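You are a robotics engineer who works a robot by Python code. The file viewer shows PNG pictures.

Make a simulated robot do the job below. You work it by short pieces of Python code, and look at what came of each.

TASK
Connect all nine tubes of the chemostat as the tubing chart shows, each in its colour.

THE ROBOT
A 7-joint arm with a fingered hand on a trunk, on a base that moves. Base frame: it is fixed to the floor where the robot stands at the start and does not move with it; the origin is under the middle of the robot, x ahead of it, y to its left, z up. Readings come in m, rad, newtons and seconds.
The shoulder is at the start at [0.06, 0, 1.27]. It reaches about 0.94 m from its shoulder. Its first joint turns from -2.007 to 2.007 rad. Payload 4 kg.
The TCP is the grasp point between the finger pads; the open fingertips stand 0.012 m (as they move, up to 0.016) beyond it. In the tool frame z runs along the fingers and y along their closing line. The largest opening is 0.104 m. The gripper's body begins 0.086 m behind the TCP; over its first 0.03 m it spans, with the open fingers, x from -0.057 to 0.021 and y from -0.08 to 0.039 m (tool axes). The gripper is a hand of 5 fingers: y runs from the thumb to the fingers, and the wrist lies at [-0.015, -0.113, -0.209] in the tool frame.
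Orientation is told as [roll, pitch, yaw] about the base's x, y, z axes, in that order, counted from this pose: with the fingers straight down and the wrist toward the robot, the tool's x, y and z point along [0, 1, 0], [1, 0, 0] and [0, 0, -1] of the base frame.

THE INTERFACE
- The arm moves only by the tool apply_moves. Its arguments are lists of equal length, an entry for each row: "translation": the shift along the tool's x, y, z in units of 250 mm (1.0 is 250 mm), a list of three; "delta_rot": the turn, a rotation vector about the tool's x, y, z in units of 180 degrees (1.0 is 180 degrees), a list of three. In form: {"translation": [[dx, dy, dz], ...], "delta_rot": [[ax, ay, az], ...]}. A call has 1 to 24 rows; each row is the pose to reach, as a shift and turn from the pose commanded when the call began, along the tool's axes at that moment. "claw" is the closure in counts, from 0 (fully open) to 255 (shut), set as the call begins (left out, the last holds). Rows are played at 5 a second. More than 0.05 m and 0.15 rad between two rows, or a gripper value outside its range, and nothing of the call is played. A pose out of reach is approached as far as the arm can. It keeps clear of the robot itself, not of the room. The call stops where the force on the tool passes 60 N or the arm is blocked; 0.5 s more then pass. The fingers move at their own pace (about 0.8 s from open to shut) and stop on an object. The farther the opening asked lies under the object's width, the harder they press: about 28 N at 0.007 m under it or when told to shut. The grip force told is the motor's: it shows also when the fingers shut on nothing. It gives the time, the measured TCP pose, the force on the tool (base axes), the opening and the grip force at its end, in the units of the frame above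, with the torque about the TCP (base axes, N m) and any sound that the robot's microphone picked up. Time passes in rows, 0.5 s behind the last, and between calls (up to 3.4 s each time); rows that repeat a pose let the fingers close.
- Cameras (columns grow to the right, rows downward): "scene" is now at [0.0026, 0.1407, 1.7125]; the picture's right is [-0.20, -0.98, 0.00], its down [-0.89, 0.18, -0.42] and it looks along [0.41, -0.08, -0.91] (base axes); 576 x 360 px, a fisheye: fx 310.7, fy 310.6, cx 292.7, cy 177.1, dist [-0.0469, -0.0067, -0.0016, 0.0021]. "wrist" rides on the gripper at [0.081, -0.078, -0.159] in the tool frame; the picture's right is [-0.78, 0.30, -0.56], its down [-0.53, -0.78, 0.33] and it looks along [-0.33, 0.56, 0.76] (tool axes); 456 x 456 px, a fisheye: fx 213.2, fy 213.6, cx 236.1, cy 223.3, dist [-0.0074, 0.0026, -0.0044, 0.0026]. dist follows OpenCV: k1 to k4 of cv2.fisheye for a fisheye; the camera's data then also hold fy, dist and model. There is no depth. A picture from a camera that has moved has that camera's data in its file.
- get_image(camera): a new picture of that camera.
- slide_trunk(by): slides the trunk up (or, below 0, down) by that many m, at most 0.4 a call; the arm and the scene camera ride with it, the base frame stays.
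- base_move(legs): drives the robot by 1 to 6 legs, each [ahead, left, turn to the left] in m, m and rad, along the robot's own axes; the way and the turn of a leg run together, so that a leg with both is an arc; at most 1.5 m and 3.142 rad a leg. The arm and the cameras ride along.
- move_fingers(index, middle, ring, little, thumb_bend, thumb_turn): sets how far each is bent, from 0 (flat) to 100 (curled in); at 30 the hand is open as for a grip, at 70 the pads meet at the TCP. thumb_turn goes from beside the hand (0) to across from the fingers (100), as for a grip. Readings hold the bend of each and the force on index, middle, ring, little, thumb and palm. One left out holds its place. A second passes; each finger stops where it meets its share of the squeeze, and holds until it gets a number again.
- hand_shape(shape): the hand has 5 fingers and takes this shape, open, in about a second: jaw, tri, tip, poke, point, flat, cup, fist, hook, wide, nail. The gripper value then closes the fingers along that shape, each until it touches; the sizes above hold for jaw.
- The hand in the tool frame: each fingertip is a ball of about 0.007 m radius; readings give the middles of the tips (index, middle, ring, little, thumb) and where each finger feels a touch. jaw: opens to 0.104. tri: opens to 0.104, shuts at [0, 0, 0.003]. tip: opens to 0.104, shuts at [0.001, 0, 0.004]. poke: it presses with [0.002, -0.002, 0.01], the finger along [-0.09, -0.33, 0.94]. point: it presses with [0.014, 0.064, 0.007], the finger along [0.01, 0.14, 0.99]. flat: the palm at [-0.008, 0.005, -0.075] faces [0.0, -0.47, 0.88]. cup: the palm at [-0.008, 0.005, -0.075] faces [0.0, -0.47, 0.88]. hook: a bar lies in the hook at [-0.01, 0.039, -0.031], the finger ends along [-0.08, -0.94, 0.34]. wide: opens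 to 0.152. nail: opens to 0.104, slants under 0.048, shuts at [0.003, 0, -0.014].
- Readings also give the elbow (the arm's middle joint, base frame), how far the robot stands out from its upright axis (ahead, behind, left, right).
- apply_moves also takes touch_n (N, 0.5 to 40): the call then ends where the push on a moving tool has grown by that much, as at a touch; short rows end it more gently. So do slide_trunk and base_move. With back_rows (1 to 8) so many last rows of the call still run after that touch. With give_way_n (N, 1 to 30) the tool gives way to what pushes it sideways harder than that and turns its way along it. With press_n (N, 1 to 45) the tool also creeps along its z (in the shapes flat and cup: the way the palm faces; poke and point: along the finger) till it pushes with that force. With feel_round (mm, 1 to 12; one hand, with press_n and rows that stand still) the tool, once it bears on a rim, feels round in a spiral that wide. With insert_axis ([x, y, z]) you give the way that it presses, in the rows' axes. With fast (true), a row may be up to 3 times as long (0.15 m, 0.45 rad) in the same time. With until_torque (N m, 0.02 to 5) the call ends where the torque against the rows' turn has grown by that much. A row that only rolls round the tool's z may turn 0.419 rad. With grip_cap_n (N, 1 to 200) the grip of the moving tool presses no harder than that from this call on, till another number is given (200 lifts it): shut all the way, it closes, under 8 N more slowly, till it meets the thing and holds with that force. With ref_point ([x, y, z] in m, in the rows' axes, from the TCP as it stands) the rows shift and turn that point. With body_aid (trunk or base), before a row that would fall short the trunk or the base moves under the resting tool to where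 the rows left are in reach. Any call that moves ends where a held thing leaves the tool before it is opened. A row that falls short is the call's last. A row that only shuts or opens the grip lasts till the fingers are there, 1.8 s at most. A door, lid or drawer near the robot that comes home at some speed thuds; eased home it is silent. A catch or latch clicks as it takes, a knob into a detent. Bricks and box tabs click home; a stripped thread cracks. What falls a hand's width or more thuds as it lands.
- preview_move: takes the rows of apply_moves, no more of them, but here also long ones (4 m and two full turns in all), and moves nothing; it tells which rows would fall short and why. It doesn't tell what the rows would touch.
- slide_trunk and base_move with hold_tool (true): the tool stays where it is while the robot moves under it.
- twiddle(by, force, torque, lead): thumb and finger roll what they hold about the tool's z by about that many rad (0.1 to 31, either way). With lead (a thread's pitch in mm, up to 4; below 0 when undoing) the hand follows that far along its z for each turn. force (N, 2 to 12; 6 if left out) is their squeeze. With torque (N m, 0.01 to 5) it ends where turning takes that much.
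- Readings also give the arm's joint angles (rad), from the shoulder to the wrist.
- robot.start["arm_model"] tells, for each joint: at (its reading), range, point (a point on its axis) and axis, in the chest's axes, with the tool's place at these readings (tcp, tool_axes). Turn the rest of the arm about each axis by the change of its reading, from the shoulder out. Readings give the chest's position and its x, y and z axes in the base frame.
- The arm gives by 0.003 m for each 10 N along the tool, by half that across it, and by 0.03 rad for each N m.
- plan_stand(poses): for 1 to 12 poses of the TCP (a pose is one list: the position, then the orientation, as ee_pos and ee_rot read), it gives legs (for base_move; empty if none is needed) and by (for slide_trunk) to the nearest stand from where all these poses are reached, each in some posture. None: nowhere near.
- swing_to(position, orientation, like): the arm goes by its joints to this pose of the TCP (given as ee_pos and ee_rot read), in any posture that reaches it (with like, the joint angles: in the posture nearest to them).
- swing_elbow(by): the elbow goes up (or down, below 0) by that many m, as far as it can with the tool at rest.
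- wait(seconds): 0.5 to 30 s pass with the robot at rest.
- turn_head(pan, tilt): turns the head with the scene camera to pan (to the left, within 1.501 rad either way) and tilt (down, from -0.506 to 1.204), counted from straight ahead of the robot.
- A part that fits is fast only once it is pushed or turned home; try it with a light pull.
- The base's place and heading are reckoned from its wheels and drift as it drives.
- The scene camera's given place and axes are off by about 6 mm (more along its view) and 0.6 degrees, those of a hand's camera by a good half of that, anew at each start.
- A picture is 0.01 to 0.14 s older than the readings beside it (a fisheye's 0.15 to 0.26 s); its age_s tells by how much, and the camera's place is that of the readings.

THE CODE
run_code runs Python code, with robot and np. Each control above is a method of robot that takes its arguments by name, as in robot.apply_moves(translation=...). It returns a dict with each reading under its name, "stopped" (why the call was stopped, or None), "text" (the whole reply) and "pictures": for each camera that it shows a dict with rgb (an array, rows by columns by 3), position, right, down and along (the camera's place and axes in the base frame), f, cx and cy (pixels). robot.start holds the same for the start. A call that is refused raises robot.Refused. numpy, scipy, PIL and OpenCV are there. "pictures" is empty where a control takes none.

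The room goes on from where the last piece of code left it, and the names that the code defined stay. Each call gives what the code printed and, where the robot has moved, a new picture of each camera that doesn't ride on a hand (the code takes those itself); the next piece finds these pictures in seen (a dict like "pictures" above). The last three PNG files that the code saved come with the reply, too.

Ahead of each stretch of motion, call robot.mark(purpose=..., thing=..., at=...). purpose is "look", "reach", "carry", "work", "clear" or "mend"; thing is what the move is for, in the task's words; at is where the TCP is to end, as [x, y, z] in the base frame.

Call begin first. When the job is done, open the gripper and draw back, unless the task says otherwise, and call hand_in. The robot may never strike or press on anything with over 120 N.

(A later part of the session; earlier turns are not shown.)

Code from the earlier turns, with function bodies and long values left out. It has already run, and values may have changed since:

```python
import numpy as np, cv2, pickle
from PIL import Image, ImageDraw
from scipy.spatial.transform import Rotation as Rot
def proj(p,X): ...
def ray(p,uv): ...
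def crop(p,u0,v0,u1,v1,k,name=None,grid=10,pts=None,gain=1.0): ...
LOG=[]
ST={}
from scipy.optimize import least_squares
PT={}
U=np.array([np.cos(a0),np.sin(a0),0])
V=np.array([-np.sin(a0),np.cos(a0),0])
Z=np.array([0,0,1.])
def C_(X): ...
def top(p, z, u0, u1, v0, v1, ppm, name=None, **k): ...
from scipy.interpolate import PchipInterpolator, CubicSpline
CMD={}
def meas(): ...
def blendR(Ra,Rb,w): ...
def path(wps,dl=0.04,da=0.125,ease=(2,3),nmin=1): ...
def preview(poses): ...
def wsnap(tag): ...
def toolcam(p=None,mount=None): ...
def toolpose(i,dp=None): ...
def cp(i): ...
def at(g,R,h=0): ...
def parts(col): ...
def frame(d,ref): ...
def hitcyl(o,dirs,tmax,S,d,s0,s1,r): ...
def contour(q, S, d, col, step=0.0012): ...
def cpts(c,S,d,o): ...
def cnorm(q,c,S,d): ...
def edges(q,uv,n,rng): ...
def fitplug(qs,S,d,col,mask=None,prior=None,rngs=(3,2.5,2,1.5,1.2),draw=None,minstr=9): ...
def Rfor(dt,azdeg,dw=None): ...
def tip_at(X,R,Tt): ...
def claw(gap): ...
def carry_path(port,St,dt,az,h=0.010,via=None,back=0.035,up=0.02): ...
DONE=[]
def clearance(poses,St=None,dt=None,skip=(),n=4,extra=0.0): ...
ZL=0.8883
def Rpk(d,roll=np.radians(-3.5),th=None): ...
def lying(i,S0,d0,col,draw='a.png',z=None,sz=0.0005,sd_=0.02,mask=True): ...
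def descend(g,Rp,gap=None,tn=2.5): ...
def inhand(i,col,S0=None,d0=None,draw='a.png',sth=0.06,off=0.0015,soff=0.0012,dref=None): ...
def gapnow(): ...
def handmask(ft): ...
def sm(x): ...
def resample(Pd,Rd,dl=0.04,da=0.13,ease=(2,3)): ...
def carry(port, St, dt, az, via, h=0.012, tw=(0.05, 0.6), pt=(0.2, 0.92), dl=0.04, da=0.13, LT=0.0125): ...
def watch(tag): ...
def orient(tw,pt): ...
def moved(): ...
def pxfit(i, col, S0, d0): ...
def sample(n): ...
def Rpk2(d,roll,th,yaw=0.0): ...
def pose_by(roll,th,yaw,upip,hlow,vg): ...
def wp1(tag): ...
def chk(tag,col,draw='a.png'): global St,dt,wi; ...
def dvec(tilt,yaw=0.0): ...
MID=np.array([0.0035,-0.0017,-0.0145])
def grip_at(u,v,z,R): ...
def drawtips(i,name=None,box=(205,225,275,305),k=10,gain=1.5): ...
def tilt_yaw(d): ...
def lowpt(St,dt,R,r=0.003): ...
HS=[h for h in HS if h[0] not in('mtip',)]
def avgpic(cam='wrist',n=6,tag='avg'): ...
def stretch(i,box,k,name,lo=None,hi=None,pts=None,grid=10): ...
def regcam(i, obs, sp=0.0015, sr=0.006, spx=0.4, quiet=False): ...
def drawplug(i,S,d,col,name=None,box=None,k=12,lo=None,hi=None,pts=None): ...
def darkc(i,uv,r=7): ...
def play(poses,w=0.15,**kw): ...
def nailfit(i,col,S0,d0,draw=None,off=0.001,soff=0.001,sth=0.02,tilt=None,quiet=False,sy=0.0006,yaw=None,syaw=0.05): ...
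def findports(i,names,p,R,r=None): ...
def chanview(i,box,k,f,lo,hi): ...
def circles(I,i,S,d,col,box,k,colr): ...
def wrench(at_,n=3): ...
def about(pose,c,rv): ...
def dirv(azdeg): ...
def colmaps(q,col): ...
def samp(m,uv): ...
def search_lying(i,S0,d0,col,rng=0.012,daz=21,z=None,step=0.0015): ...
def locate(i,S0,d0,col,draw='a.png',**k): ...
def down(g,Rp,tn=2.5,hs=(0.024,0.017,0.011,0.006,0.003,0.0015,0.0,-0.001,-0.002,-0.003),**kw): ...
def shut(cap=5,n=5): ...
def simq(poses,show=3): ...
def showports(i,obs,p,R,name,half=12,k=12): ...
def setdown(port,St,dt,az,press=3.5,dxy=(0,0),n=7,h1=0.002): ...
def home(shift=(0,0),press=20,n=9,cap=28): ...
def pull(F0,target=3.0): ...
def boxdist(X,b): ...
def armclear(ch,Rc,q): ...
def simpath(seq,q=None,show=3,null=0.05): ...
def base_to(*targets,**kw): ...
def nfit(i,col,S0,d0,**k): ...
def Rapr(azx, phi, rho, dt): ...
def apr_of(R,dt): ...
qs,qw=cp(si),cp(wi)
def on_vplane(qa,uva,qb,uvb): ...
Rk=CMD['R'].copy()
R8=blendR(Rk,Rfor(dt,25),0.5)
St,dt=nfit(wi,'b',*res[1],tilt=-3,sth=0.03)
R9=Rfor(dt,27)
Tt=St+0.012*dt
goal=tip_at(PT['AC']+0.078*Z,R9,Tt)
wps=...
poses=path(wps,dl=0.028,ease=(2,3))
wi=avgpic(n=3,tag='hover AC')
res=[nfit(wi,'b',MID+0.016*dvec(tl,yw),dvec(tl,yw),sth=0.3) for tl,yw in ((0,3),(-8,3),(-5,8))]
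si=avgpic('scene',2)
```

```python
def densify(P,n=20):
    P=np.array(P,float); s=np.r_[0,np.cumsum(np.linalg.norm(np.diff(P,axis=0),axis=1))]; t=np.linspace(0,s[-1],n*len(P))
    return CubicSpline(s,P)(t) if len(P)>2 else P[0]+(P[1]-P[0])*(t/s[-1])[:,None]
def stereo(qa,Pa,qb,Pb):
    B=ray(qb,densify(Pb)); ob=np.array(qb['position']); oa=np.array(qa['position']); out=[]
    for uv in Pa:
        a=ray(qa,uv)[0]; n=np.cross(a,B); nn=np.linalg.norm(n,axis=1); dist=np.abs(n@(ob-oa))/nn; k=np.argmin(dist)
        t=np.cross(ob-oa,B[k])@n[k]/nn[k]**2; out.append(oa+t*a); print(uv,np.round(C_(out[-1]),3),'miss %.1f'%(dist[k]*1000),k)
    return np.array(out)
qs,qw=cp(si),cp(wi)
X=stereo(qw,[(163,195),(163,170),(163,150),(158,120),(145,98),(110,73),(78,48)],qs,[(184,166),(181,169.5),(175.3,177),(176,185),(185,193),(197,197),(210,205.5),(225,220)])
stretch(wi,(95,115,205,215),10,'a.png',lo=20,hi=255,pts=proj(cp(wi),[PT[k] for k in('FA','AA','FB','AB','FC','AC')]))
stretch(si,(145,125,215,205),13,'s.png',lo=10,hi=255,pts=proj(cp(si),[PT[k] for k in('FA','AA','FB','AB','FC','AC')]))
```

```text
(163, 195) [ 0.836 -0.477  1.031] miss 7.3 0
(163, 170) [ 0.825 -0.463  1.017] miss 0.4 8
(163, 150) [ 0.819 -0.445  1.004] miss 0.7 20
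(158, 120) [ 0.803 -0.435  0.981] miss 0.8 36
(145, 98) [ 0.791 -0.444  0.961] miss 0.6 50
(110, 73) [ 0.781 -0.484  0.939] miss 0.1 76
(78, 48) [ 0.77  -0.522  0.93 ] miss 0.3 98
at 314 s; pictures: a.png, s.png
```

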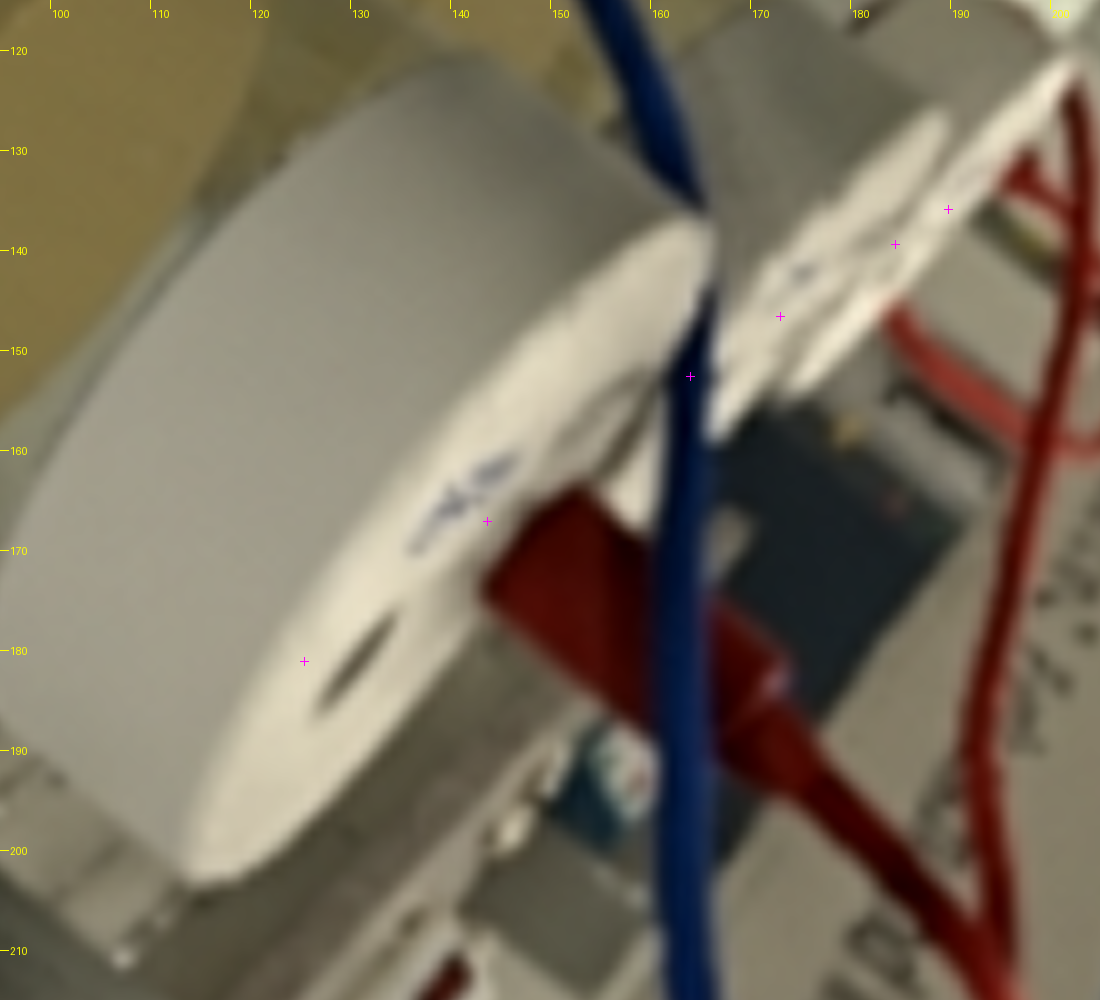

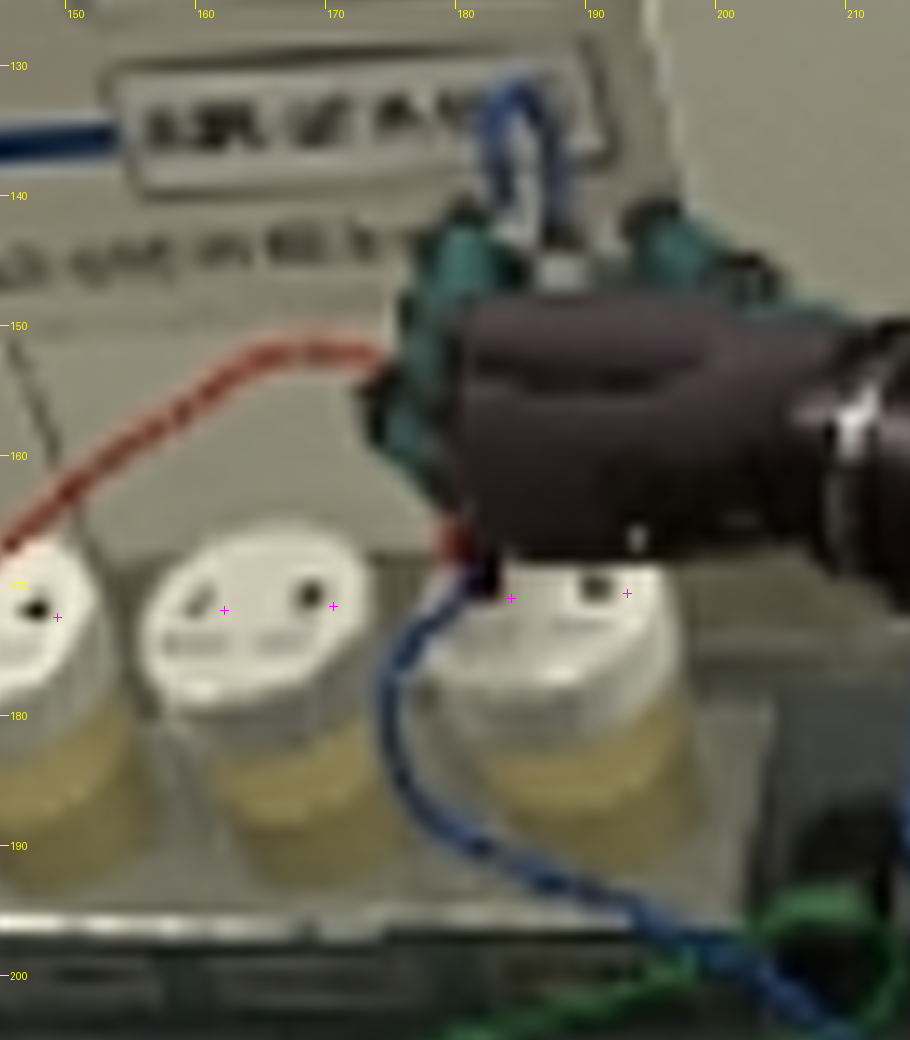

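```python
ODO={'R':np.eye(3),'t':np.zeros(3)}
def fixpic(p,Q,t):
    p['position']=Q@np.array(p['position'])+t
    for k in('right','down','along'): p[k]=Q@np.array(p[k])
    return p
def fixstate(s,Q,t):
    dl=np.arctan2(Q[1,0],Q[0,0])
    for k in('ee_pos','elbow','chest position'):
        if k in s: s[k]=(Q@np.array(s[k])+t).tolist()
    if 'ee_rot' in s: s['ee_rot']=[s['ee_rot'][0],s['ee_rot'][1],s['ee_rot'][2]+dl]
    if 'chest axes' in s: s['chest axes']=(np.array(s['chest axes'])@Q.T).tolist()
    if 'robot x, y, heading' in s:
        x,y,h=s['robot x, y, heading']; X=Q@np.array([x,y,0])+t; s['robot x, y, heading']=[X[0],X[1],h+dl]
    return s
def note_state(r):
    if 'ee_pos' in r:
        fixstate(r,ODO['R'],ODO['t']); ST.update({k:v for k,v in r.items() if k not in('pictures','text')})
    return r
def avgpic(cam='wrist',n=6,tag='avg'):
    ims=[]
    for k in range(n):
        r=robot.get_image(camera=cam); p=dict(r['pictures'][cam]); ims.append(p['rgb'].astype(np.float32))
    fixpic(p,ODO['R'],ODO['t'])
    p['rgbf']=np.mean(ims,0); p['rgb']=np.clip(p['rgbf']+0.5,0,255).astype(np.uint8); p['cam']=cam; p['tag']=tag; p['st']=dict(ST); LOG.append(p); return len(LOG)-1
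def wp1(tag): return avgpic('wrist',1,tag)
def wsnap(tag): return avgpic('scene',1,tag),avgpic('wrist',1,tag)
def raw(X): return (ODO['R'].T@(np.array(X)-ODO['t'])).tolist()
def mark(purpose,thing,at_): robot.mark(purpose=purpose,thing=thing,at=raw(at_))
def apply_odo(Q,t,pics):
    ODO['R'],ODO['t']=Q@ODO['R'],Q@ODO['t']+t; fixstate(ST,Q,t); CMD['p']=Q@CMD['p']+t; CMD['R']=Q@CMD['R']
    for i in pics: fixpic(LOG[i],Q,t); LOG[i]['st']=fixstate(dict(LOG[i]['st']),Q,t)
def odo_fit(i,names,guess=(0,0),r=3):
    q=cp(i); obs={k:darkc(i,proj(q,PT[k]-guess[0]*U-guess[1]*V)[0],r) for k in names}; c=np.array(q['position'])*[1,1,0]
    X=np.array([PT[k] for k in obs]); uv=np.array(list(obs.values()))
    def T(x): Q=Rot.from_rotvec(x[2]*Z).as_matrix(); return Q,c-Q@c+x[0]*U+x[1]*V
    def f(x):
        Q,t=T(x); return np.r_[((proj(q,(X-t)@Q)-uv)/0.25).ravel(),x/[0.02,0.02,0.02]]
    s=least_squares(f,np.array([guess[0],guess[1],0]),loss='soft_l1',x_scale=[1e-3,1e-3,1e-3]); print('odo',np.round(s.x*1000,1),dict(zip(obs,np.round(s.fun[:-3].reshape(-1,2)*0.25,1).tolist())))
    Q,t=T(s.x); print('shift at the hand',np.round(C_(Q@CMD['p']+t-CMD['p'])*1000,1)); return Q,t
si=avgpic('scene',6)
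Q,t=odo_fit(si,['OUT1','OUT3','IN1','IN2','IN3','AA','FB','AB','AC','GLU','LAC','ACE'],guess=(-0.003,-0.007),r=3)
stretch(si,(30,150,260,215),6,'s.png',lo=10,hi=255,pts=proj(cp(si),[(PT[k]-t)@Q for k in ['OUT1','OUT3','IN1','IN2','IN3','FA','AA','FB','AB','AC','GLU','LAC','ACE','PA','PB']]))
```

```text
odo [ -1.  -10.8   4.5] {'OUT1': [-0.0, -0.1], 'OUT3': [-0.1, 0.1], 'IN1': [-0.0, -0.3], 'IN2': [-0.4, 0.3], 'IN3': [0.1, -0.2], 'AA': [0.1, 0.1], 'FB': [0.2, -0.0], 'AB': [0.0, 0.5], 'AC': [0.6, -0.1], 'GLU': [-0.2, -0.3], 'LAC': [-0.3, 0.2], 'ACE': [-0.2, -0.2]}
shift at the hand [-2.3 -7.5  0. ]
at 314 s; pictures: s.png
```

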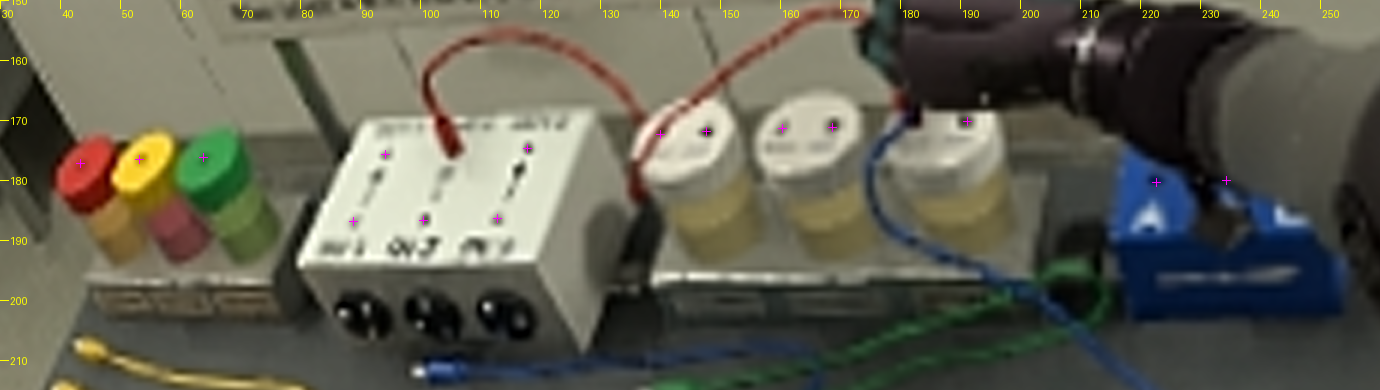

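```python
apply_odo(Q,t,[si,wi])
HANDPOLY=np.array([(216,300),(222,272),(205,262),(200,240),(232,238),(240,222),(262,192),(296,180),(330,186),(400,265),(456,262),(456,456),(370,420),(348,370),(312,330),(265,340),(244,330),(218,320)],np.float32)
def offhand(uv): return np.array([cv2.pointPolygonTest(HANDPOLY,(float(x),float(y)),True)<-2 and np.hypot(x-230,y-226)<218 for x,y in uv])
CAPS={'A':dict(c=(PT['FA']+PT['AA'])/2),'B':dict(c=(PT['FB']+PT['AB'])/2),'C':dict(c=(PT['FC']+PT['AC'])/2),'G':dict(c=PT['GLU'].copy()),'L':dict(c=PT['LAC'].copy()),'E':dict(c=PT['ACE'].copy())}
CG={'col':[0.0315,0.0308,0.024,0.0],'bot':[0.028,0.027,0.022,0.0]}   # side radius, rim radius, height, rim z
def capsamples(k,o):
    g=CG['col' if k in 'ABC' else 'bot']; c=CAPS[k]['c']; e=(o-c)*[1,1,0]; D0=np.linalg.norm(e); a=np.arctan2(e[1],e[0]); ph=np.arccos(g[0]/D0); L=[]
    for sg in(-1,1): L+=[(0,a+sg*ph,f) for f in np.linspace(0.2,0.85,7)]
    above=o[2]>c[2]+0.004
    for t in np.linspace(-1,1,13)*(ph-0.2): L.append((1,a+t,0)); L.append((2,a+t,1))
    if above:
        for t in np.linspace(-1,1,11)*(np.pi-ph-0.2): L.append((1,a+np.pi+t,0))
    return np.array(L)
def cappts(k,L,g=None,dc=0):
    g=CG['col' if k in 'ABC' else 'bot'] if g is None else g; c=CAPS[k]['c']+dc
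    r_=np.where(L[:,0]==1,g[1],g[0]); z=np.where(L[:,0]==1,g[3],-g[2]*L[:,2])
    return c+np.c_[r_*np.cos(L[:,1]),r_*np.sin(L[:,1]),z]
def capvis(k,X,o):
    ok=np.ones(len(X),bool)
    for j in CAPS:
        if j==k: continue
        g=CG['col' if j in 'ABC' else 'bot']; c=CAPS[j]['c']; Y=o+(X-o)[:,None,:]*np.linspace(0.2,0.98,50)[None,:,None]-c
        ok&=~((np.hypot(Y[...,0],Y[...,1])<g[0]+0.001)&(Y[...,2]<0.001)&(Y[...,2]>-0.09)).any(1)
    return ok
def capedges(i,caps,p,R,rng):
    tc=toolcam(LOG[i]); o=p+R@np.array(tc['position']); out=[]
    for k in caps:
        L=capsamples(k,o); X=cappts(k,L); uv=proj(tc,(X-p)@R); ok=capvis(k,X,o)&offhand(uv); L,uv=L[ok],uv[ok]
        if not len(L): continue
        L2=L.copy(); L2[L[:,0]==0,2]+=0.01; L2[L[:,0]>0,1]+=0.005; t=proj(tc,(cappts(k,L2)-p)@R)-uv; t/=np.linalg.norm(t,axis=1)[:,None]; n=np.c_[-t[:,1],t[:,0]]
        tt,st=edges(LOG[i],uv,n,rng); m=st>8; out.append((k,L[m],(uv+tt[:,None]*n)[m],n[m],np.clip(st[m]/35,0.25,1)))
    return out
def rob(z): return np.sign(z)*np.sqrt(np.log1p(z*z))
def drawcaps(i,data,p,R,name,box=None,k=4):
    tc=toolcam(LOG[i]); allp=np.vstack([e for _,_,e,_,_ in data]); box=(allp[:,0].min()-10,allp[:,1].min()-10,allp[:,0].max()+10,allp[:,1].max()+10) if box is None else box
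    k=min(12,1000/max(box[2]-box[0],box[3]-box[1])); I=crop(LOG[i],*box,k,None,grid=20); D_=ImageDraw.Draw(I)
    for kk,L,e,n,w in data:
        for pts,colr in ((proj(tc,(cappts(kk,L)-p)@R),(255,0,255)),(e,(0,255,255))):
            for x,y in (pts-box[:2])*k: D_.ellipse([x-1.5,y-1.5,x+1.5,y+1.5],fill=colr)
    I.save(name)
iF=[i for i,l in enumerate(LOG) if l['tag']=='hover FC'][0]
pF,RF=toolpose(iF)[:2]; pF,RF=regcam(iF,findports(iF,['FC','AC','FB','AB','PA','PB'],pF-0.0007*Z,RF),spx=0.5); tcF=toolcam(LOG[iF])
for rng_ in (4,3,2,1.5):
    data=capedges(iF,'ABC',pF,RF,rng_)
    def f(x): return np.concatenate([rob(((proj(tcF,(cappts(k,L,x[:4],x[4]*U+x[5]*V)-pF)@RF)-e)*n).sum(1)*w/0.3) for k,L,e,n,w in data]+[x[4:]/0.001])
    s=least_squares(f,np.r_[CG['col'],0,0],x_scale=1e-3); CG['col']=list(s.x[:4]); print(np.round(s.x*1000,2),2*s.cost/len(s.fun))
drawcaps(iF,data,pF,RF,'a.png')
```

```text
reg: shift uvz mm [-0.3 -0.2 -1.6] rot mrad [-0.9 -1.2  4.4] res px [-0.1 -0.1 -0.2  0.3 -0.  -0.   0.1 -0.2  0.1  0.   0.1 -0.2] sd [0.6 0.4 0.2 2.8 5.3 4.1]
[32.18 31.65 24.46 -0.11 -3.01 -0.66] 1.5562222625930555
[32.57 31.81 24.21 -0.12 -3.35 -0.55] 1.2722955507177098
[32.04 31.94 24.65 -0.26 -2.45 -0.43] 0.8799318634291813
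[31.69 32.23 25.03 -0.43 -1.55 -0.13] 0.6193145439402387
at 314 s; pictures: a.png
```

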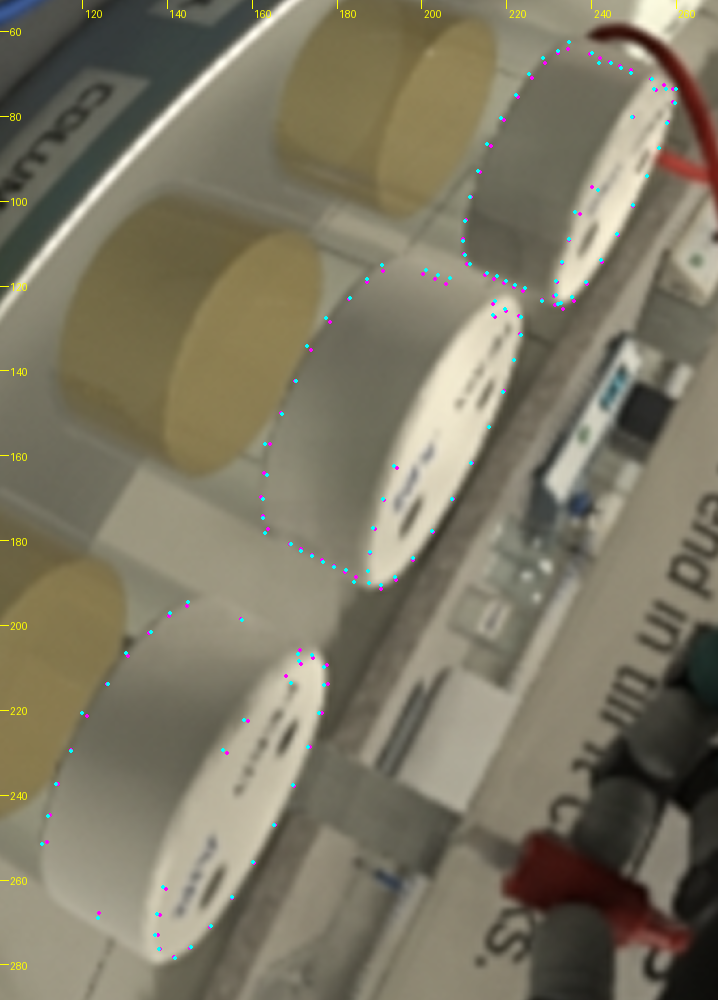

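```python
def capsamples(k,o):
    g=CG['col' if k in 'ABC' else 'bot']; c=CAPS[k]['c']; e=(o-c)*[1,1,0]; D0=np.linalg.norm(e); a=np.arctan2(e[1],e[0]); ph=np.arccos(g[0]/D0); L=[]
    for sg in(-1,1): L+=[(0,a+sg*ph,f) for f in np.linspace(0.2,0.85,9)]
    if o[2]>c[2]-g[2]+0.003: L+=[(2,a+t,1) for t in np.linspace(-1,1,13)*(ph-0.25)]
    if o[2]>c[2]+0.004: L+=[(1,a+np.pi+t,0) for t in np.linspace(-1,1,11)*(np.pi-ph-0.35)]
    elif o[2]<c[2]-0.004: L+=[(1,a+t,0) for t in np.linspace(-1,1,11)*(ph-0.35)]
    return np.array(L)
for k in 'ABC': CAPS[k]['c']=CAPS[k]['c']-0.002*U
CG['col']=[0.032,0.0312,0.0248,-0.0002]
p0,R0c=toolpose(wi)[:2]; tc=toolcam(LOG[wi])
uvAC=darkc(wi,(130.5,181.3),8); print(uvAC,proj(tc,(PT['AC']-(p0-0.0016*Z))@R0c))
obsF=findports(iF,['FC','AC','FB','AB','PA','PB'],pF,RF); pF0,RF0=toolpose(iF)[:2]
x=np.zeros(18); x[2]=-0.0016; x[6:9]=pF-pF0; x[9:12]=Rot.from_matrix(RF@RF0.T).as_rotvec(); x[12:16]=CG['col']
def poses_of(x): return (p0+x[:3],Rot.from_rotvec(x[3:6]).as_matrix()@R0c),(pF0+x[6:9],Rot.from_rotvec(x[9:12]).as_matrix()@RF0)
xr=x.copy()
for rng_ in (4,3,2,1.5,1.5):
    (pa,Ra),(pb,Rb)=poses_of(x); da=capedges(wi,'CB',pa,Ra,rng_); db=capedges(iF,'ABC',pb,Rb,min(rng_,2.5))
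    def f(x):
        (pa,Ra),(pb,Rb)=poses_of(x); dc=x[16]*U+x[17]*V; out=[]
        for dat,pp,RR,t_ in((da,pa,Ra,tc),(db,pb,Rb,tcF)):
            out+=[rob(((proj(t_,(cappts(k,L,x[12:16],dc)-pp)@RR)-e)*n).sum(1)*w/0.35) for k,L,e,n,w in dat]
        out.append((proj(tc,(PT['AC']-pa)@Ra)[0]-uvAC)/0.2)
        out.append(((proj(tcF,(np.array([PT[k] for k in obsF])-pb)@Rb)-np.array(list(obsF.values())))/0.2).ravel())
        out+=[(x[:3]-xr[:3])/[0.002,0.002,0.001],x[3:6]/0.006,x[6:9]/0.002,x[9:12]/0.006,x[16:18]/[0.003,0.0005],(x[12:16]-xr[12:16])/0.001]
        return np.concatenate(out)
    s=least_squares(f,x,x_scale=1e-3); x=s.x.copy(); CG['col']=list(x[12:16])
    for k in 'ABC': CAPS[k]['c']=CAPS[k]['c']+x[16]*U+x[17]*V
    print('shift',np.round(C_(x[:3])*1000,1),np.round(x[3:6]*1000,1),'cap',np.round(x[12:]*1000,2),round(2*s.cost/len(s.fun),2)); x[16:]=0
print('sd',np.round(np.sqrt(np.diag(np.linalg.inv(s.jac.T@s.jac)))[:3]*1000,2),C_(CAPS['C']['c']-PT['AC']))
(p,R),_=poses_of(x); print('reg-CMD',C_(p-CMD['p'])*1000); drawcaps(wi,da,p,R,'a.png')
```

```text
[130.6452 181.2525] [[130.5513 180.9738]]
shift [-1.7 -2.5 -1.6] [9.3 0.2 6. ] cap [32.94 31.4  23.69  0.17 -1.65 -0.43] 0.6
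shift [-1.8 -2.7 -1.4] [7.3 0.5 6.9] cap [33.1  31.4  23.66  0.16 -0.04  0.1 ] 0.62
shift [-1.8 -2.6 -1.4] [6.7 0.3 6.8] cap [33.11 31.36 23.65  0.16  0.01  0.02] 0.53
shift [-1.8 -2.7 -1.5] [ 9.1 -0.1  7. ] cap [33.03 31.41 23.67  0.16 -0.02 -0.07] 0.42
shift [-1.8 -2.7 -1.5] [9.8 0.1 6.9] cap [33.02 31.35 23.69  0.19 -0.01 -0.02] 0.42
sd [0.39 0.59 0.17] [-0.0037  0.0157 -0.    ]
reg-CMD [-2.5207 -2.0274 -2.2713]
at 314 s; pictures: a.png
```

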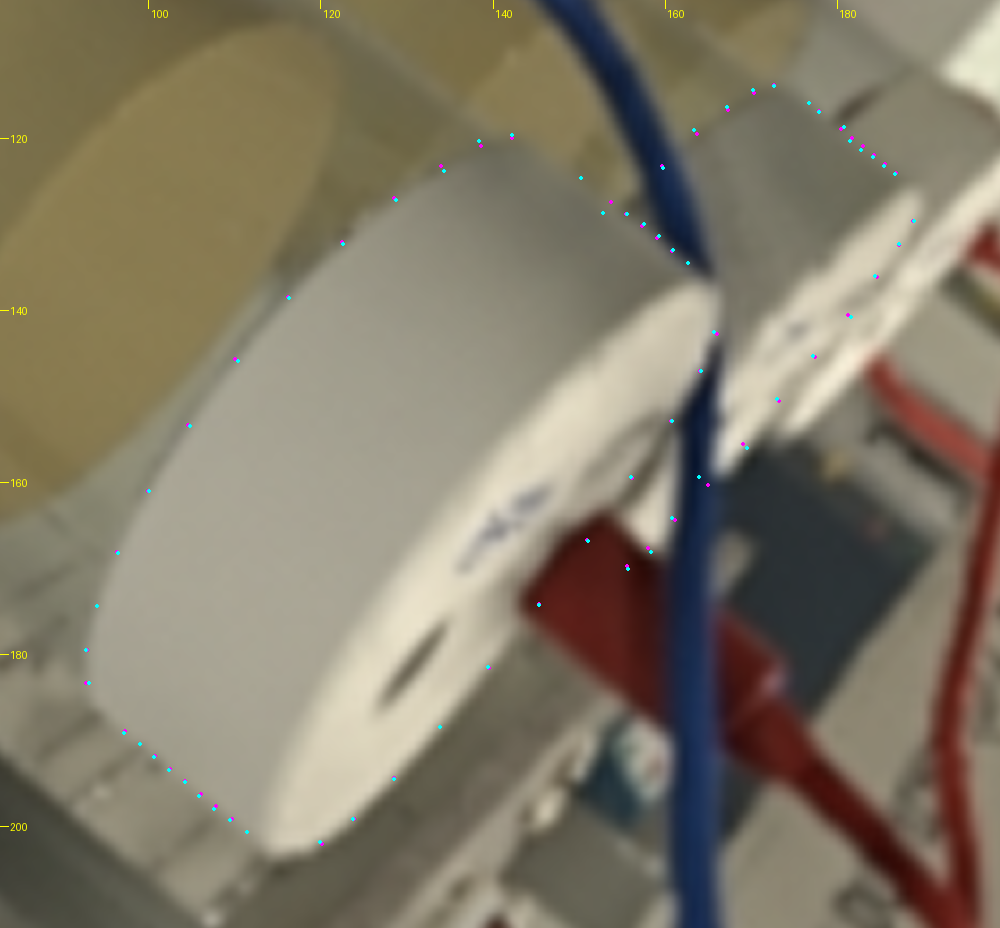

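```python
def regall(i,p0,R0c,caps='',ports=(),sp=0.002,sr=0.005,draw=None,rngs=(4,3,2,1.5)):
    tc=toolcam(LOG[i]); x=np.zeros(6); obs=ports if isinstance(ports,dict) else None
    def pose(x): return p0+x[:3],Rot.from_rotvec(x[3:]).as_matrix()@R0c
    for rng_ in rngs:
        p,R=pose(x); dat=capedges(i,caps,p,R,rng_); ob=obs if obs is not None else findports(i,ports,p,R)
        def f(x):
            p,R=pose(x); out=[rob(((proj(tc,(cappts(k,L)-p)@R)-e)*n).sum(1)*w/0.35) for k,L,e,n,w in dat]
            if ob: out.append(rob(((proj(tc,(np.array([PT[k] for k in ob])-p)@R)-np.array(list(ob.values())))/0.25).ravel()))
            return np.concatenate(out+[x[:3]/sp,x[3:]/sr])
        s=least_squares(f,x,x_scale=1e-3); x=s.x
    p,R=pose(x); sd=np.sqrt(np.diag(np.linalg.inv(s.jac.T@s.jac)))
    print('regall shift',np.round(C_(x[:3])*1000,1),'mrad',np.round(C_(x[3:])*1000,1),'sd',np.round(sd[:3]*1000,2),'cost %.2f n %d'%(2*s.cost/len(s.fun),len(s.fun)),{k:np.round(proj(tc,(PT[k]-p)@R)[0]-v,1).tolist() for k,v in ob.items()})
    if draw and dat: drawcaps(i,dat,p,R,draw)
    return p,R
CMD['p']=p.copy(); CMD['R']=blendR(CMD['R'],R,0.5)
St,dt=nfit(wi,'b',*res[1],tilt=-4.5,sth=0.02); Tt=St+0.012*dt
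def hover_to(port,St,dt,az,h,hs=(0.068,0.056,0.043,0.03,0.02,0.013)):
    Tt=St+0.012*dt; Ri=Rfor(dt,az); X=PT[port]; cur=CMD['p']+CMD['R']@Tt-X; h0=cur[2]; R0c=CMD['R'].copy(); poses=[]
    for hh in [k for k in hs if h+0.003<k<h0-0.005]+[h,h]:
        f=float(np.clip((h0-hh)/max(h0-h-0.004,0.002),0,1)); poses.append(tip_at(X+hh*Z+(1-f)*cur*[1,1,0],blendR(R0c,Ri,f),Tt))
    return poses
poses=hover_to('AC',St,dt,27,0.008); clearance(poses+[tip_at(PT['AC']-0.012*Z,poses[-1][1],Tt)],n=4)
mark('work','blue tube into AIR of C',poses[-1][0]-0.02*Z)
r=play(poses,w=0)
wi=avgpic(n=3,tag='AC near')
p,R=regall(wi,CMD['p'],CMD['R'],'CB',draw='a.png')
St,dt=nfit(wi,'b',St,dt,sth=0.03); Tt=St+0.012*dt; print('tip-port',C_(p+R@Tt-PT['AC'])*1000,C_(R@dt))
drawplug(wi,St,dt,'b','b.png',k=12)
crop(cp(wi),0,0,456,456,2.2,'w.png',grid=50,gain=1.1)
```

```text
S [ 0.0196 -0.0029 -0.0146] d [ 0.9975 -0.0013 -0.0712] tilt -4.1 yaw -0.1 out 16.2 mm off 0.7 y -0.8 gap 22.1 line -0.5 shear 2.1 cost 0.53
clearance: ['plug FC/mdip row8 -5mm', 'vC/imid row8 7mm', 'table/cam row8 20mm', 'air/cam row6 27mm']
t 316.0 uvz [ 0.8436 -0.4902  1.0468] F(uvz) [ 0.2 -0.2  0.1] w 0.0068 g 12.8 ff [12.0, 0.0, 0.1, 0.0, 11.7, 0.0] q [-0.41  1.47 -0.    0.78 -0.88 -0.97 -0.97] stop None ['touch: [[0.0028, 0.0042, -0.0141], -, -, -, [0.0022, -0.0079, -0.0146]]']
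   err mm [2.  2.1 3.3] mrad [-6.1  2.3 -0.6]
regall shift [0.4 1.  1.5] mrad [-6.5 -2.1  6.9] sd [0.26 0.46 0.2 ] cost 0.42 n 46 {}
S [ 0.0194 -0.0029 -0.0141] d [ 0.999  -0.0016 -0.0436] tilt -2.5 yaw -0.1 out 16.0 mm off 0.8 y -0.7 gap 22.1 line -0.5 shear 2.1 cost 0.63
tip-port [1.1738 1.1683 9.7375] [ 0.0268  0.006  -0.9996]
at 316 s; pictures: scene, a.png, b.png, w.png
```

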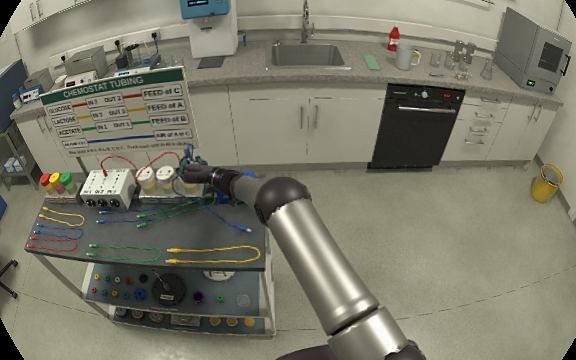

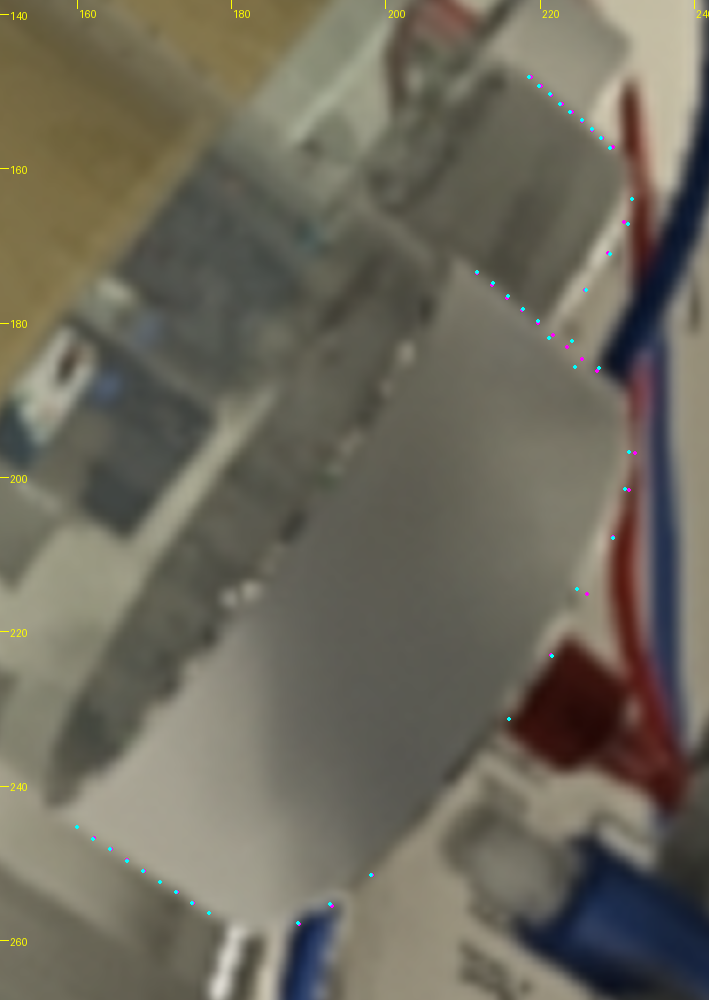

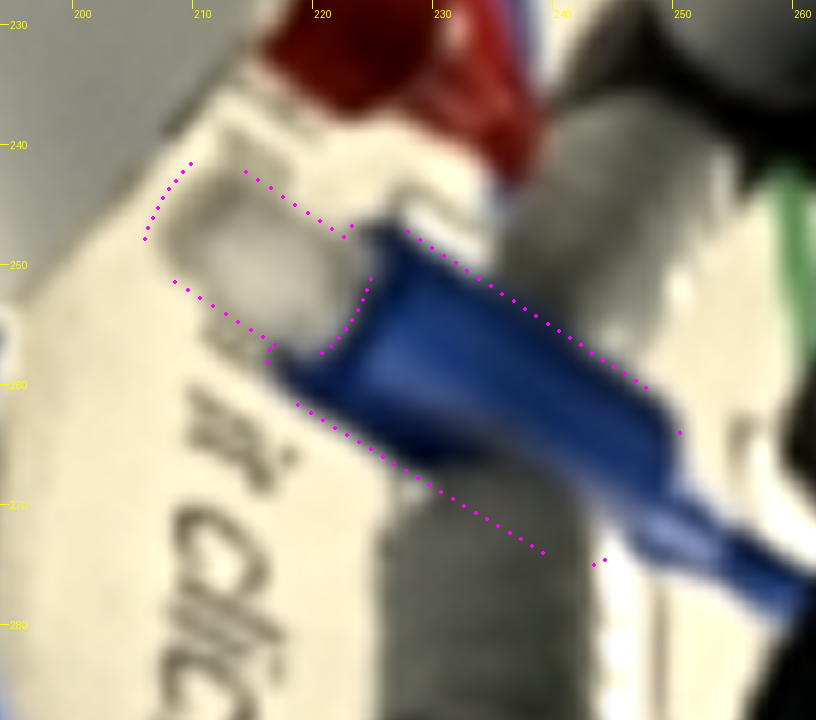

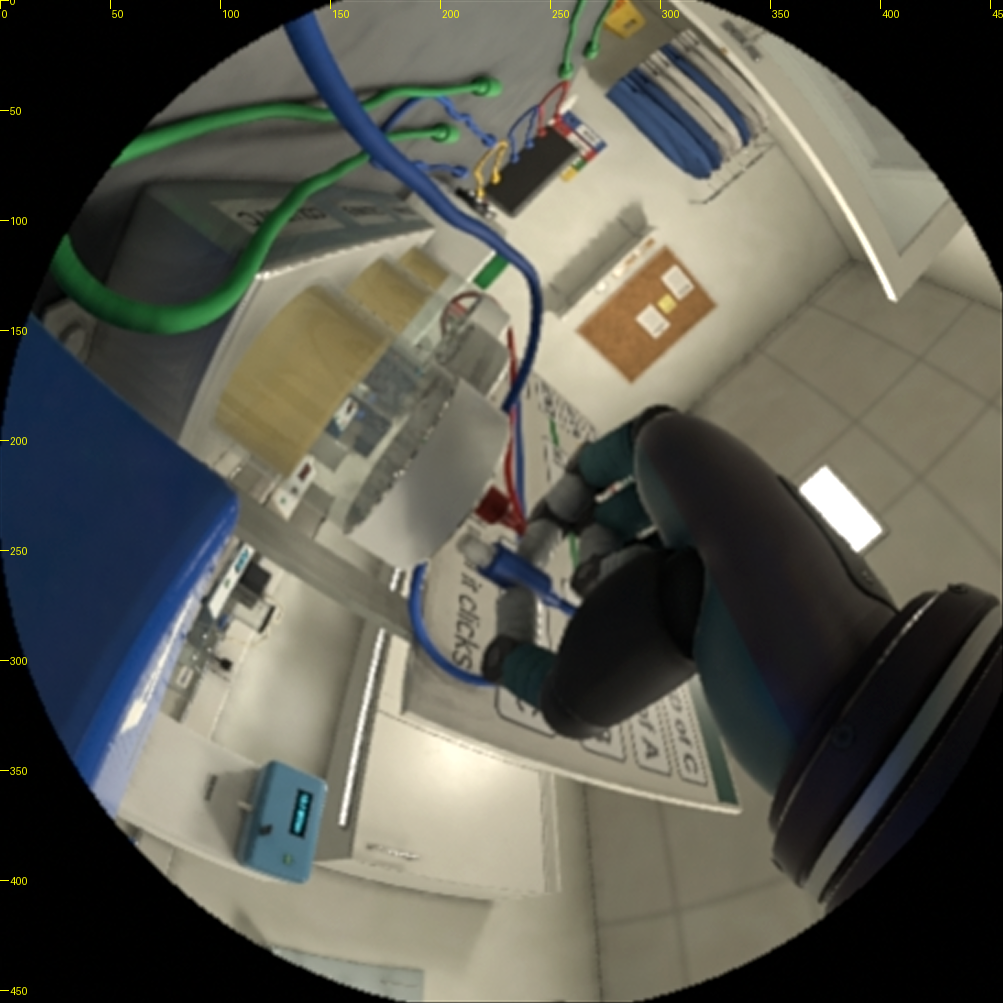

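```python
print([h for h in HS if h[0] in('mdip','mpip')])
HS=[h for h in HS if h[0] not in('mdip','mpip')]+[('mpip',-0.01,0.02,-0.035,.009),('mdip',-0.01,-0.001,-0.036,.008)]
HN=[h[0] for h in HS]; HP=np.array([h[1:4] for h in HS]); HR=np.array([h[4] for h in HS])
CMD['p']=p.copy(); CMD['R']=blendR(CMD['R'],R,0.5)
St,dt=nfit(wi,'b',St,dt,tilt=-4,sth=0.015,off=0.0002); Tt=St+0.012*dt
clearance([tip_at(PT['AC']-0.012*Z,Rfor(dt,27),Tt)],n=4)
r=setdown('AC',St,dt,27)
wi=avgpic(n=2,tag='AC set')
p,R=regall(wi,CMD['p']+0.002*Z,CMD['R'],'CB')
S_,d_=nfit(wi,'b',St,dt,sth=0.015); print('tip-port',C_(p+R@(S_+0.012*d_)-PT['AC'])*1000)
crop(cp(wi),130,150,330,350,5,'w.png',grid=50,gain=1.1)
```

```text
[('mdip', -0.009, 0.025, -0.008, 0.0088), ('mpip', -0.01, 0.029, -0.03, 0.01)]
S [ 0.0196 -0.003  -0.0144] d [ 0.9983 -0.0085 -0.058 ] tilt -3.3 yaw -0.5 out 16.2 mm off 0.7 y -0.7 gap 22.1 line -0.5 shear 2.1 cost 0.65
clearance: ['plug FC/idip row0 7mm', 'vC/imid row0 7mm', 'table/cam row0 21mm', 'air/cam row0 28mm']
t 316.9 uvz [ 0.8426 -0.4931  1.0383] F(uvz) [-0.2  0.1  0.1] w 0.0068 g 12.5 ff [11.8, 0.0, 0.0, 0.0, 11.8, 0.1] q [-0.41  1.48  0.    0.78 -0.86 -0.97 -0.98] stop None ['touch: [[0.0033, 0.004, -0.0145], -, -, -, [0.0025, -0.0079, -0.0152]]']
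   err mm [ 0.9 -0.8  0.9] mrad [  2.7  -3.1 -10. ]
t 318.6 uvz [ 0.8442 -0.4907  1.0335] F(uvz) [-0.4  1.1  2.7] w 0.0067 g 13.1 ff [12.4, 0.0, 0.1, 0.0, 11.6, 0.0] q [-0.41  1.5   0.    0.76 -0.86 -0.97 -0.97] stop None ['mean force: [-0.71, 0.15, 2.15]', 'touch: [[0.0024, 0.0049, -0.0139], -, -, -, [0.0016, -0.0083, -0.0157]]']
depth by readings 2.8 mm [0.0038, 0.0089, -0.0143] [0.0022, -0.0129, -0.0148] None
regall shift [ 0.5 -0.4 -2. ] mrad [-3.8  0.8 -3.9] sd [0.24 0.57 0.35] cost 0.50 n 39 {}
S [ 0.0206 -0.0026 -0.0152] d [ 0.9981  0.0366 -0.0494] tilt -2.8 yaw 2.1 out 17.5 mm off 0.2 y -1.2 gap 21.9 line 1.3 shear 4.2 cost 0.44
tip-port [-0.5885  0.1316 -4.9063]
at 319 s; pictures: scene, w.png
```

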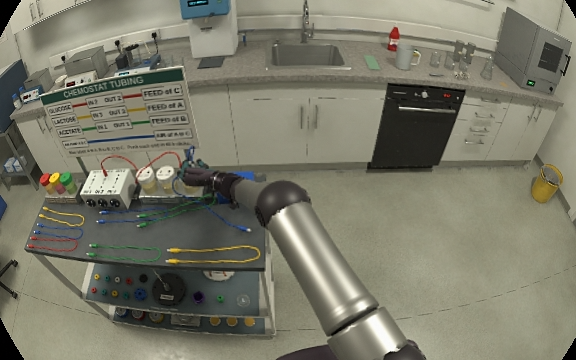

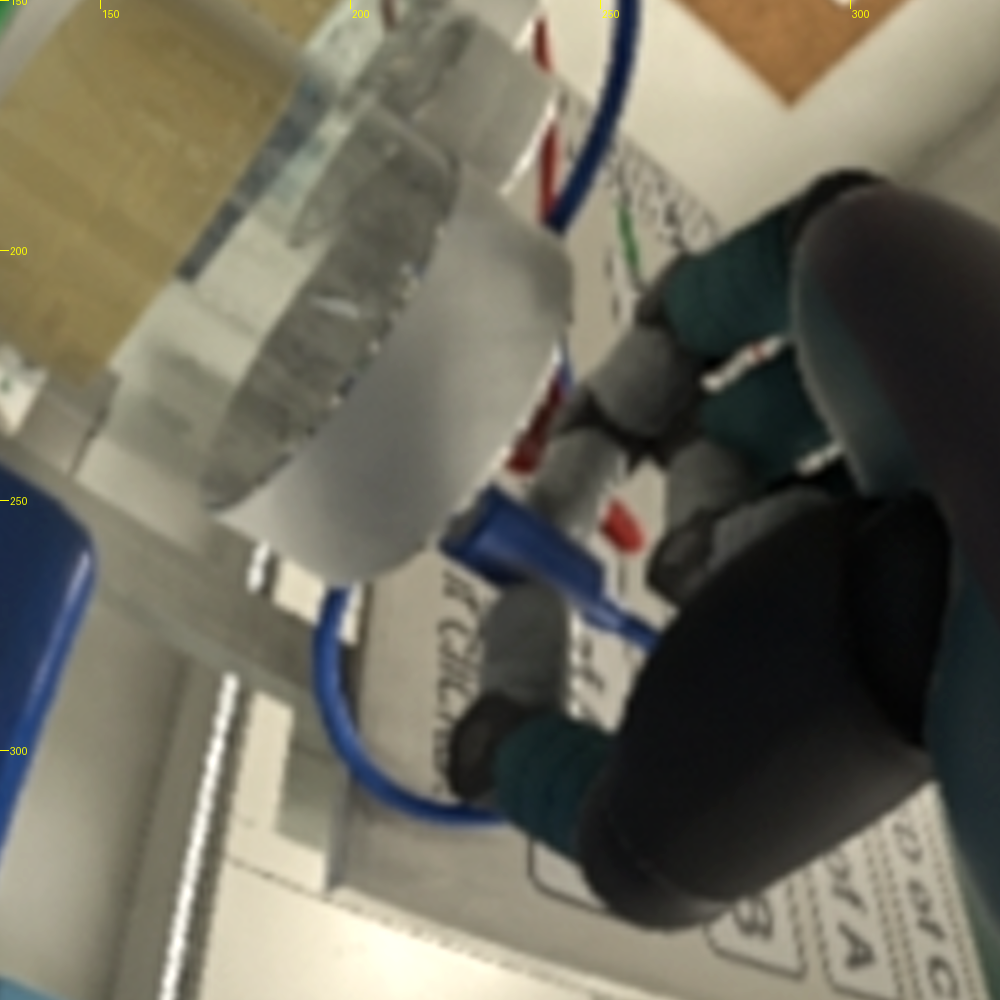

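```python
r=home((0,0.0003),n=10,cap=24)
wi=avgpic(n=1,tag='AC home')
crop(cp(wi),130,150,330,350,5,'w.png',grid=50,gain=1.1)
```

```text
t 320.8 uvz [ 0.8438 -0.4912  1.0217] F(uvz) [-2.1 -0.8 18.7] w 0.0066 g 23.6 ff [21.0, 0.1, 0.0, 0.0, 21.6, 0.0] q [-0.41  1.54 -0.    0.71 -0.87 -0.97 -0.96] stop None ['mean force: [-1.8, -1.09, 13.44]', 'touch: [[0.0028, 0.0061, -0.0131], -, -, -, [-0.0002, -0.0062, -0.0148]]', 'heard: snap']
sank 11.8 [0.0026, 0.0098, -0.014] [0.0001, -0.0108, -0.0164] heard snap
at 321 s; pictures: scene, w.png
```

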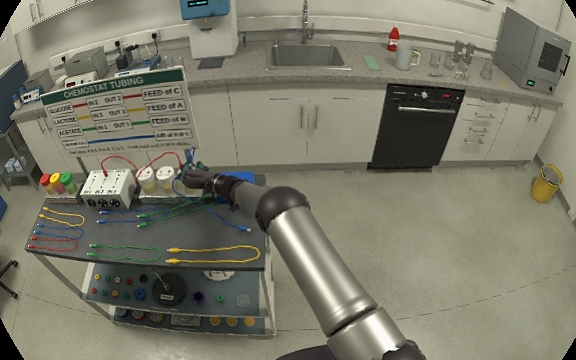

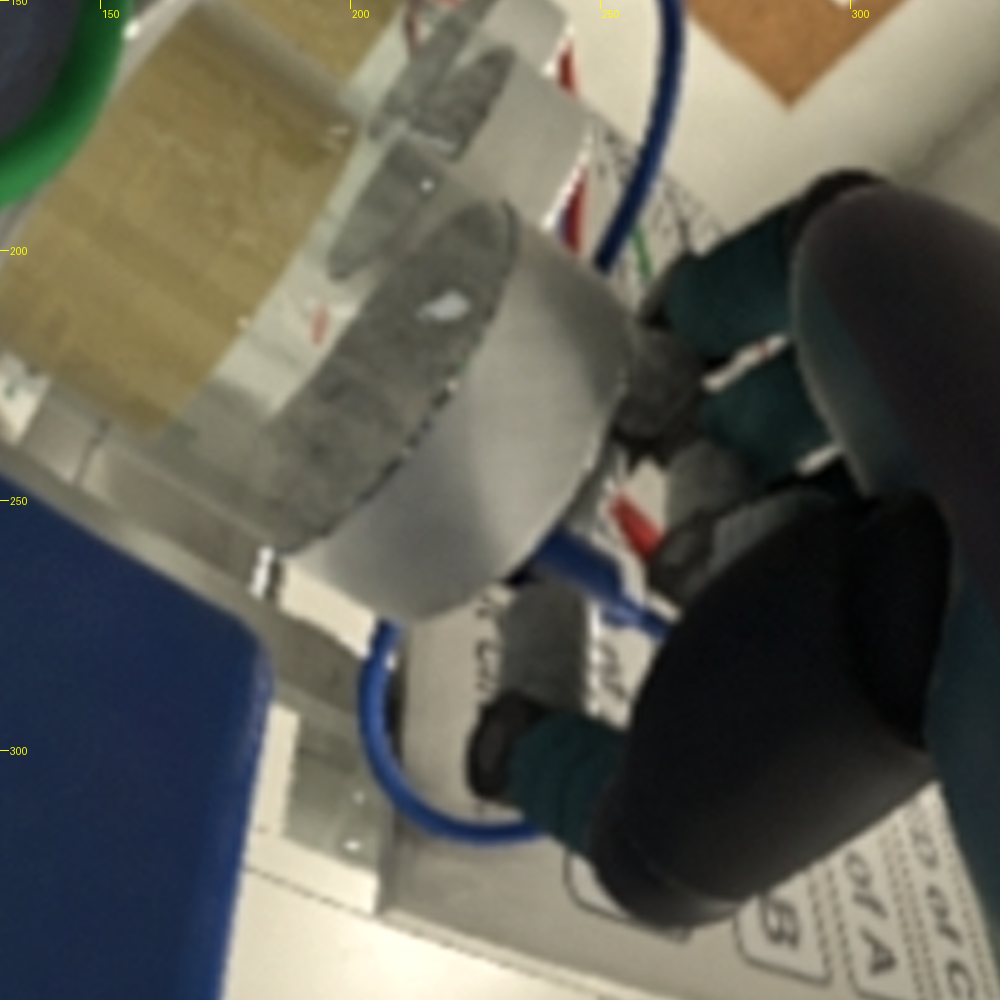

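```python
def pull(F0,target=2.5,comp=0.00056):
    h=comp*(F0+target)+0.0005; ps=(CMD['p'].copy(),CMD['R'].copy()); z0=meas()[0][2]
    r=play([(ps[0]+h*f*Z,ps[1]) for f in (0.2,0.45,0.7,0.85,1,1,1)],claw=255,grip_cap_n=9,w=0)
    print('rose %.1f'%((meas()[0][2]-z0)*1000),r.get('heard'),'mean F',r['mean force'],r['fingertips'][0])
    CMD['p'][2]=meas()[0][2]-0.0016-0.00055*r['contact_force'][2]; return r
mark('work','light pull on the blue tube at AIR of C',CMD['p']+0.004*Z)
r=pull(18.7); DONE.append('AC')
si=avgpic('scene',4)
top(cp(si),ZL,0.53,0.82,-0.76,-0.25,2600,'a.png',grid=0.02,gain=1.3)
```

```text
t 322.4 uvz [ 0.8437 -0.4912  1.0218] F(uvz) [-1.7  0.3  1.7] w 0.0062 g 9.4 ff [10.5, 0.0, 0.1, 0.0, 10.5, 0.1] q [-0.42  1.52 -0.    0.74 -0.86 -0.97 -0.97] stop None ['mean force: [-1.5, -0.72, 2.9]', 'touch: [[0.003, 0.0048, -0.014], -, -, -, [0.0004, -0.0071, -0.0147]]']
   err mm [  1.9   0.8 -12.3] mrad [-2.7  4.3 -8. ]
rose 0.1 None mean F [-1.5, -0.72, 2.9] [0.0029, 0.01, -0.0129]
at 322 s; pictures: scene, a.png
```

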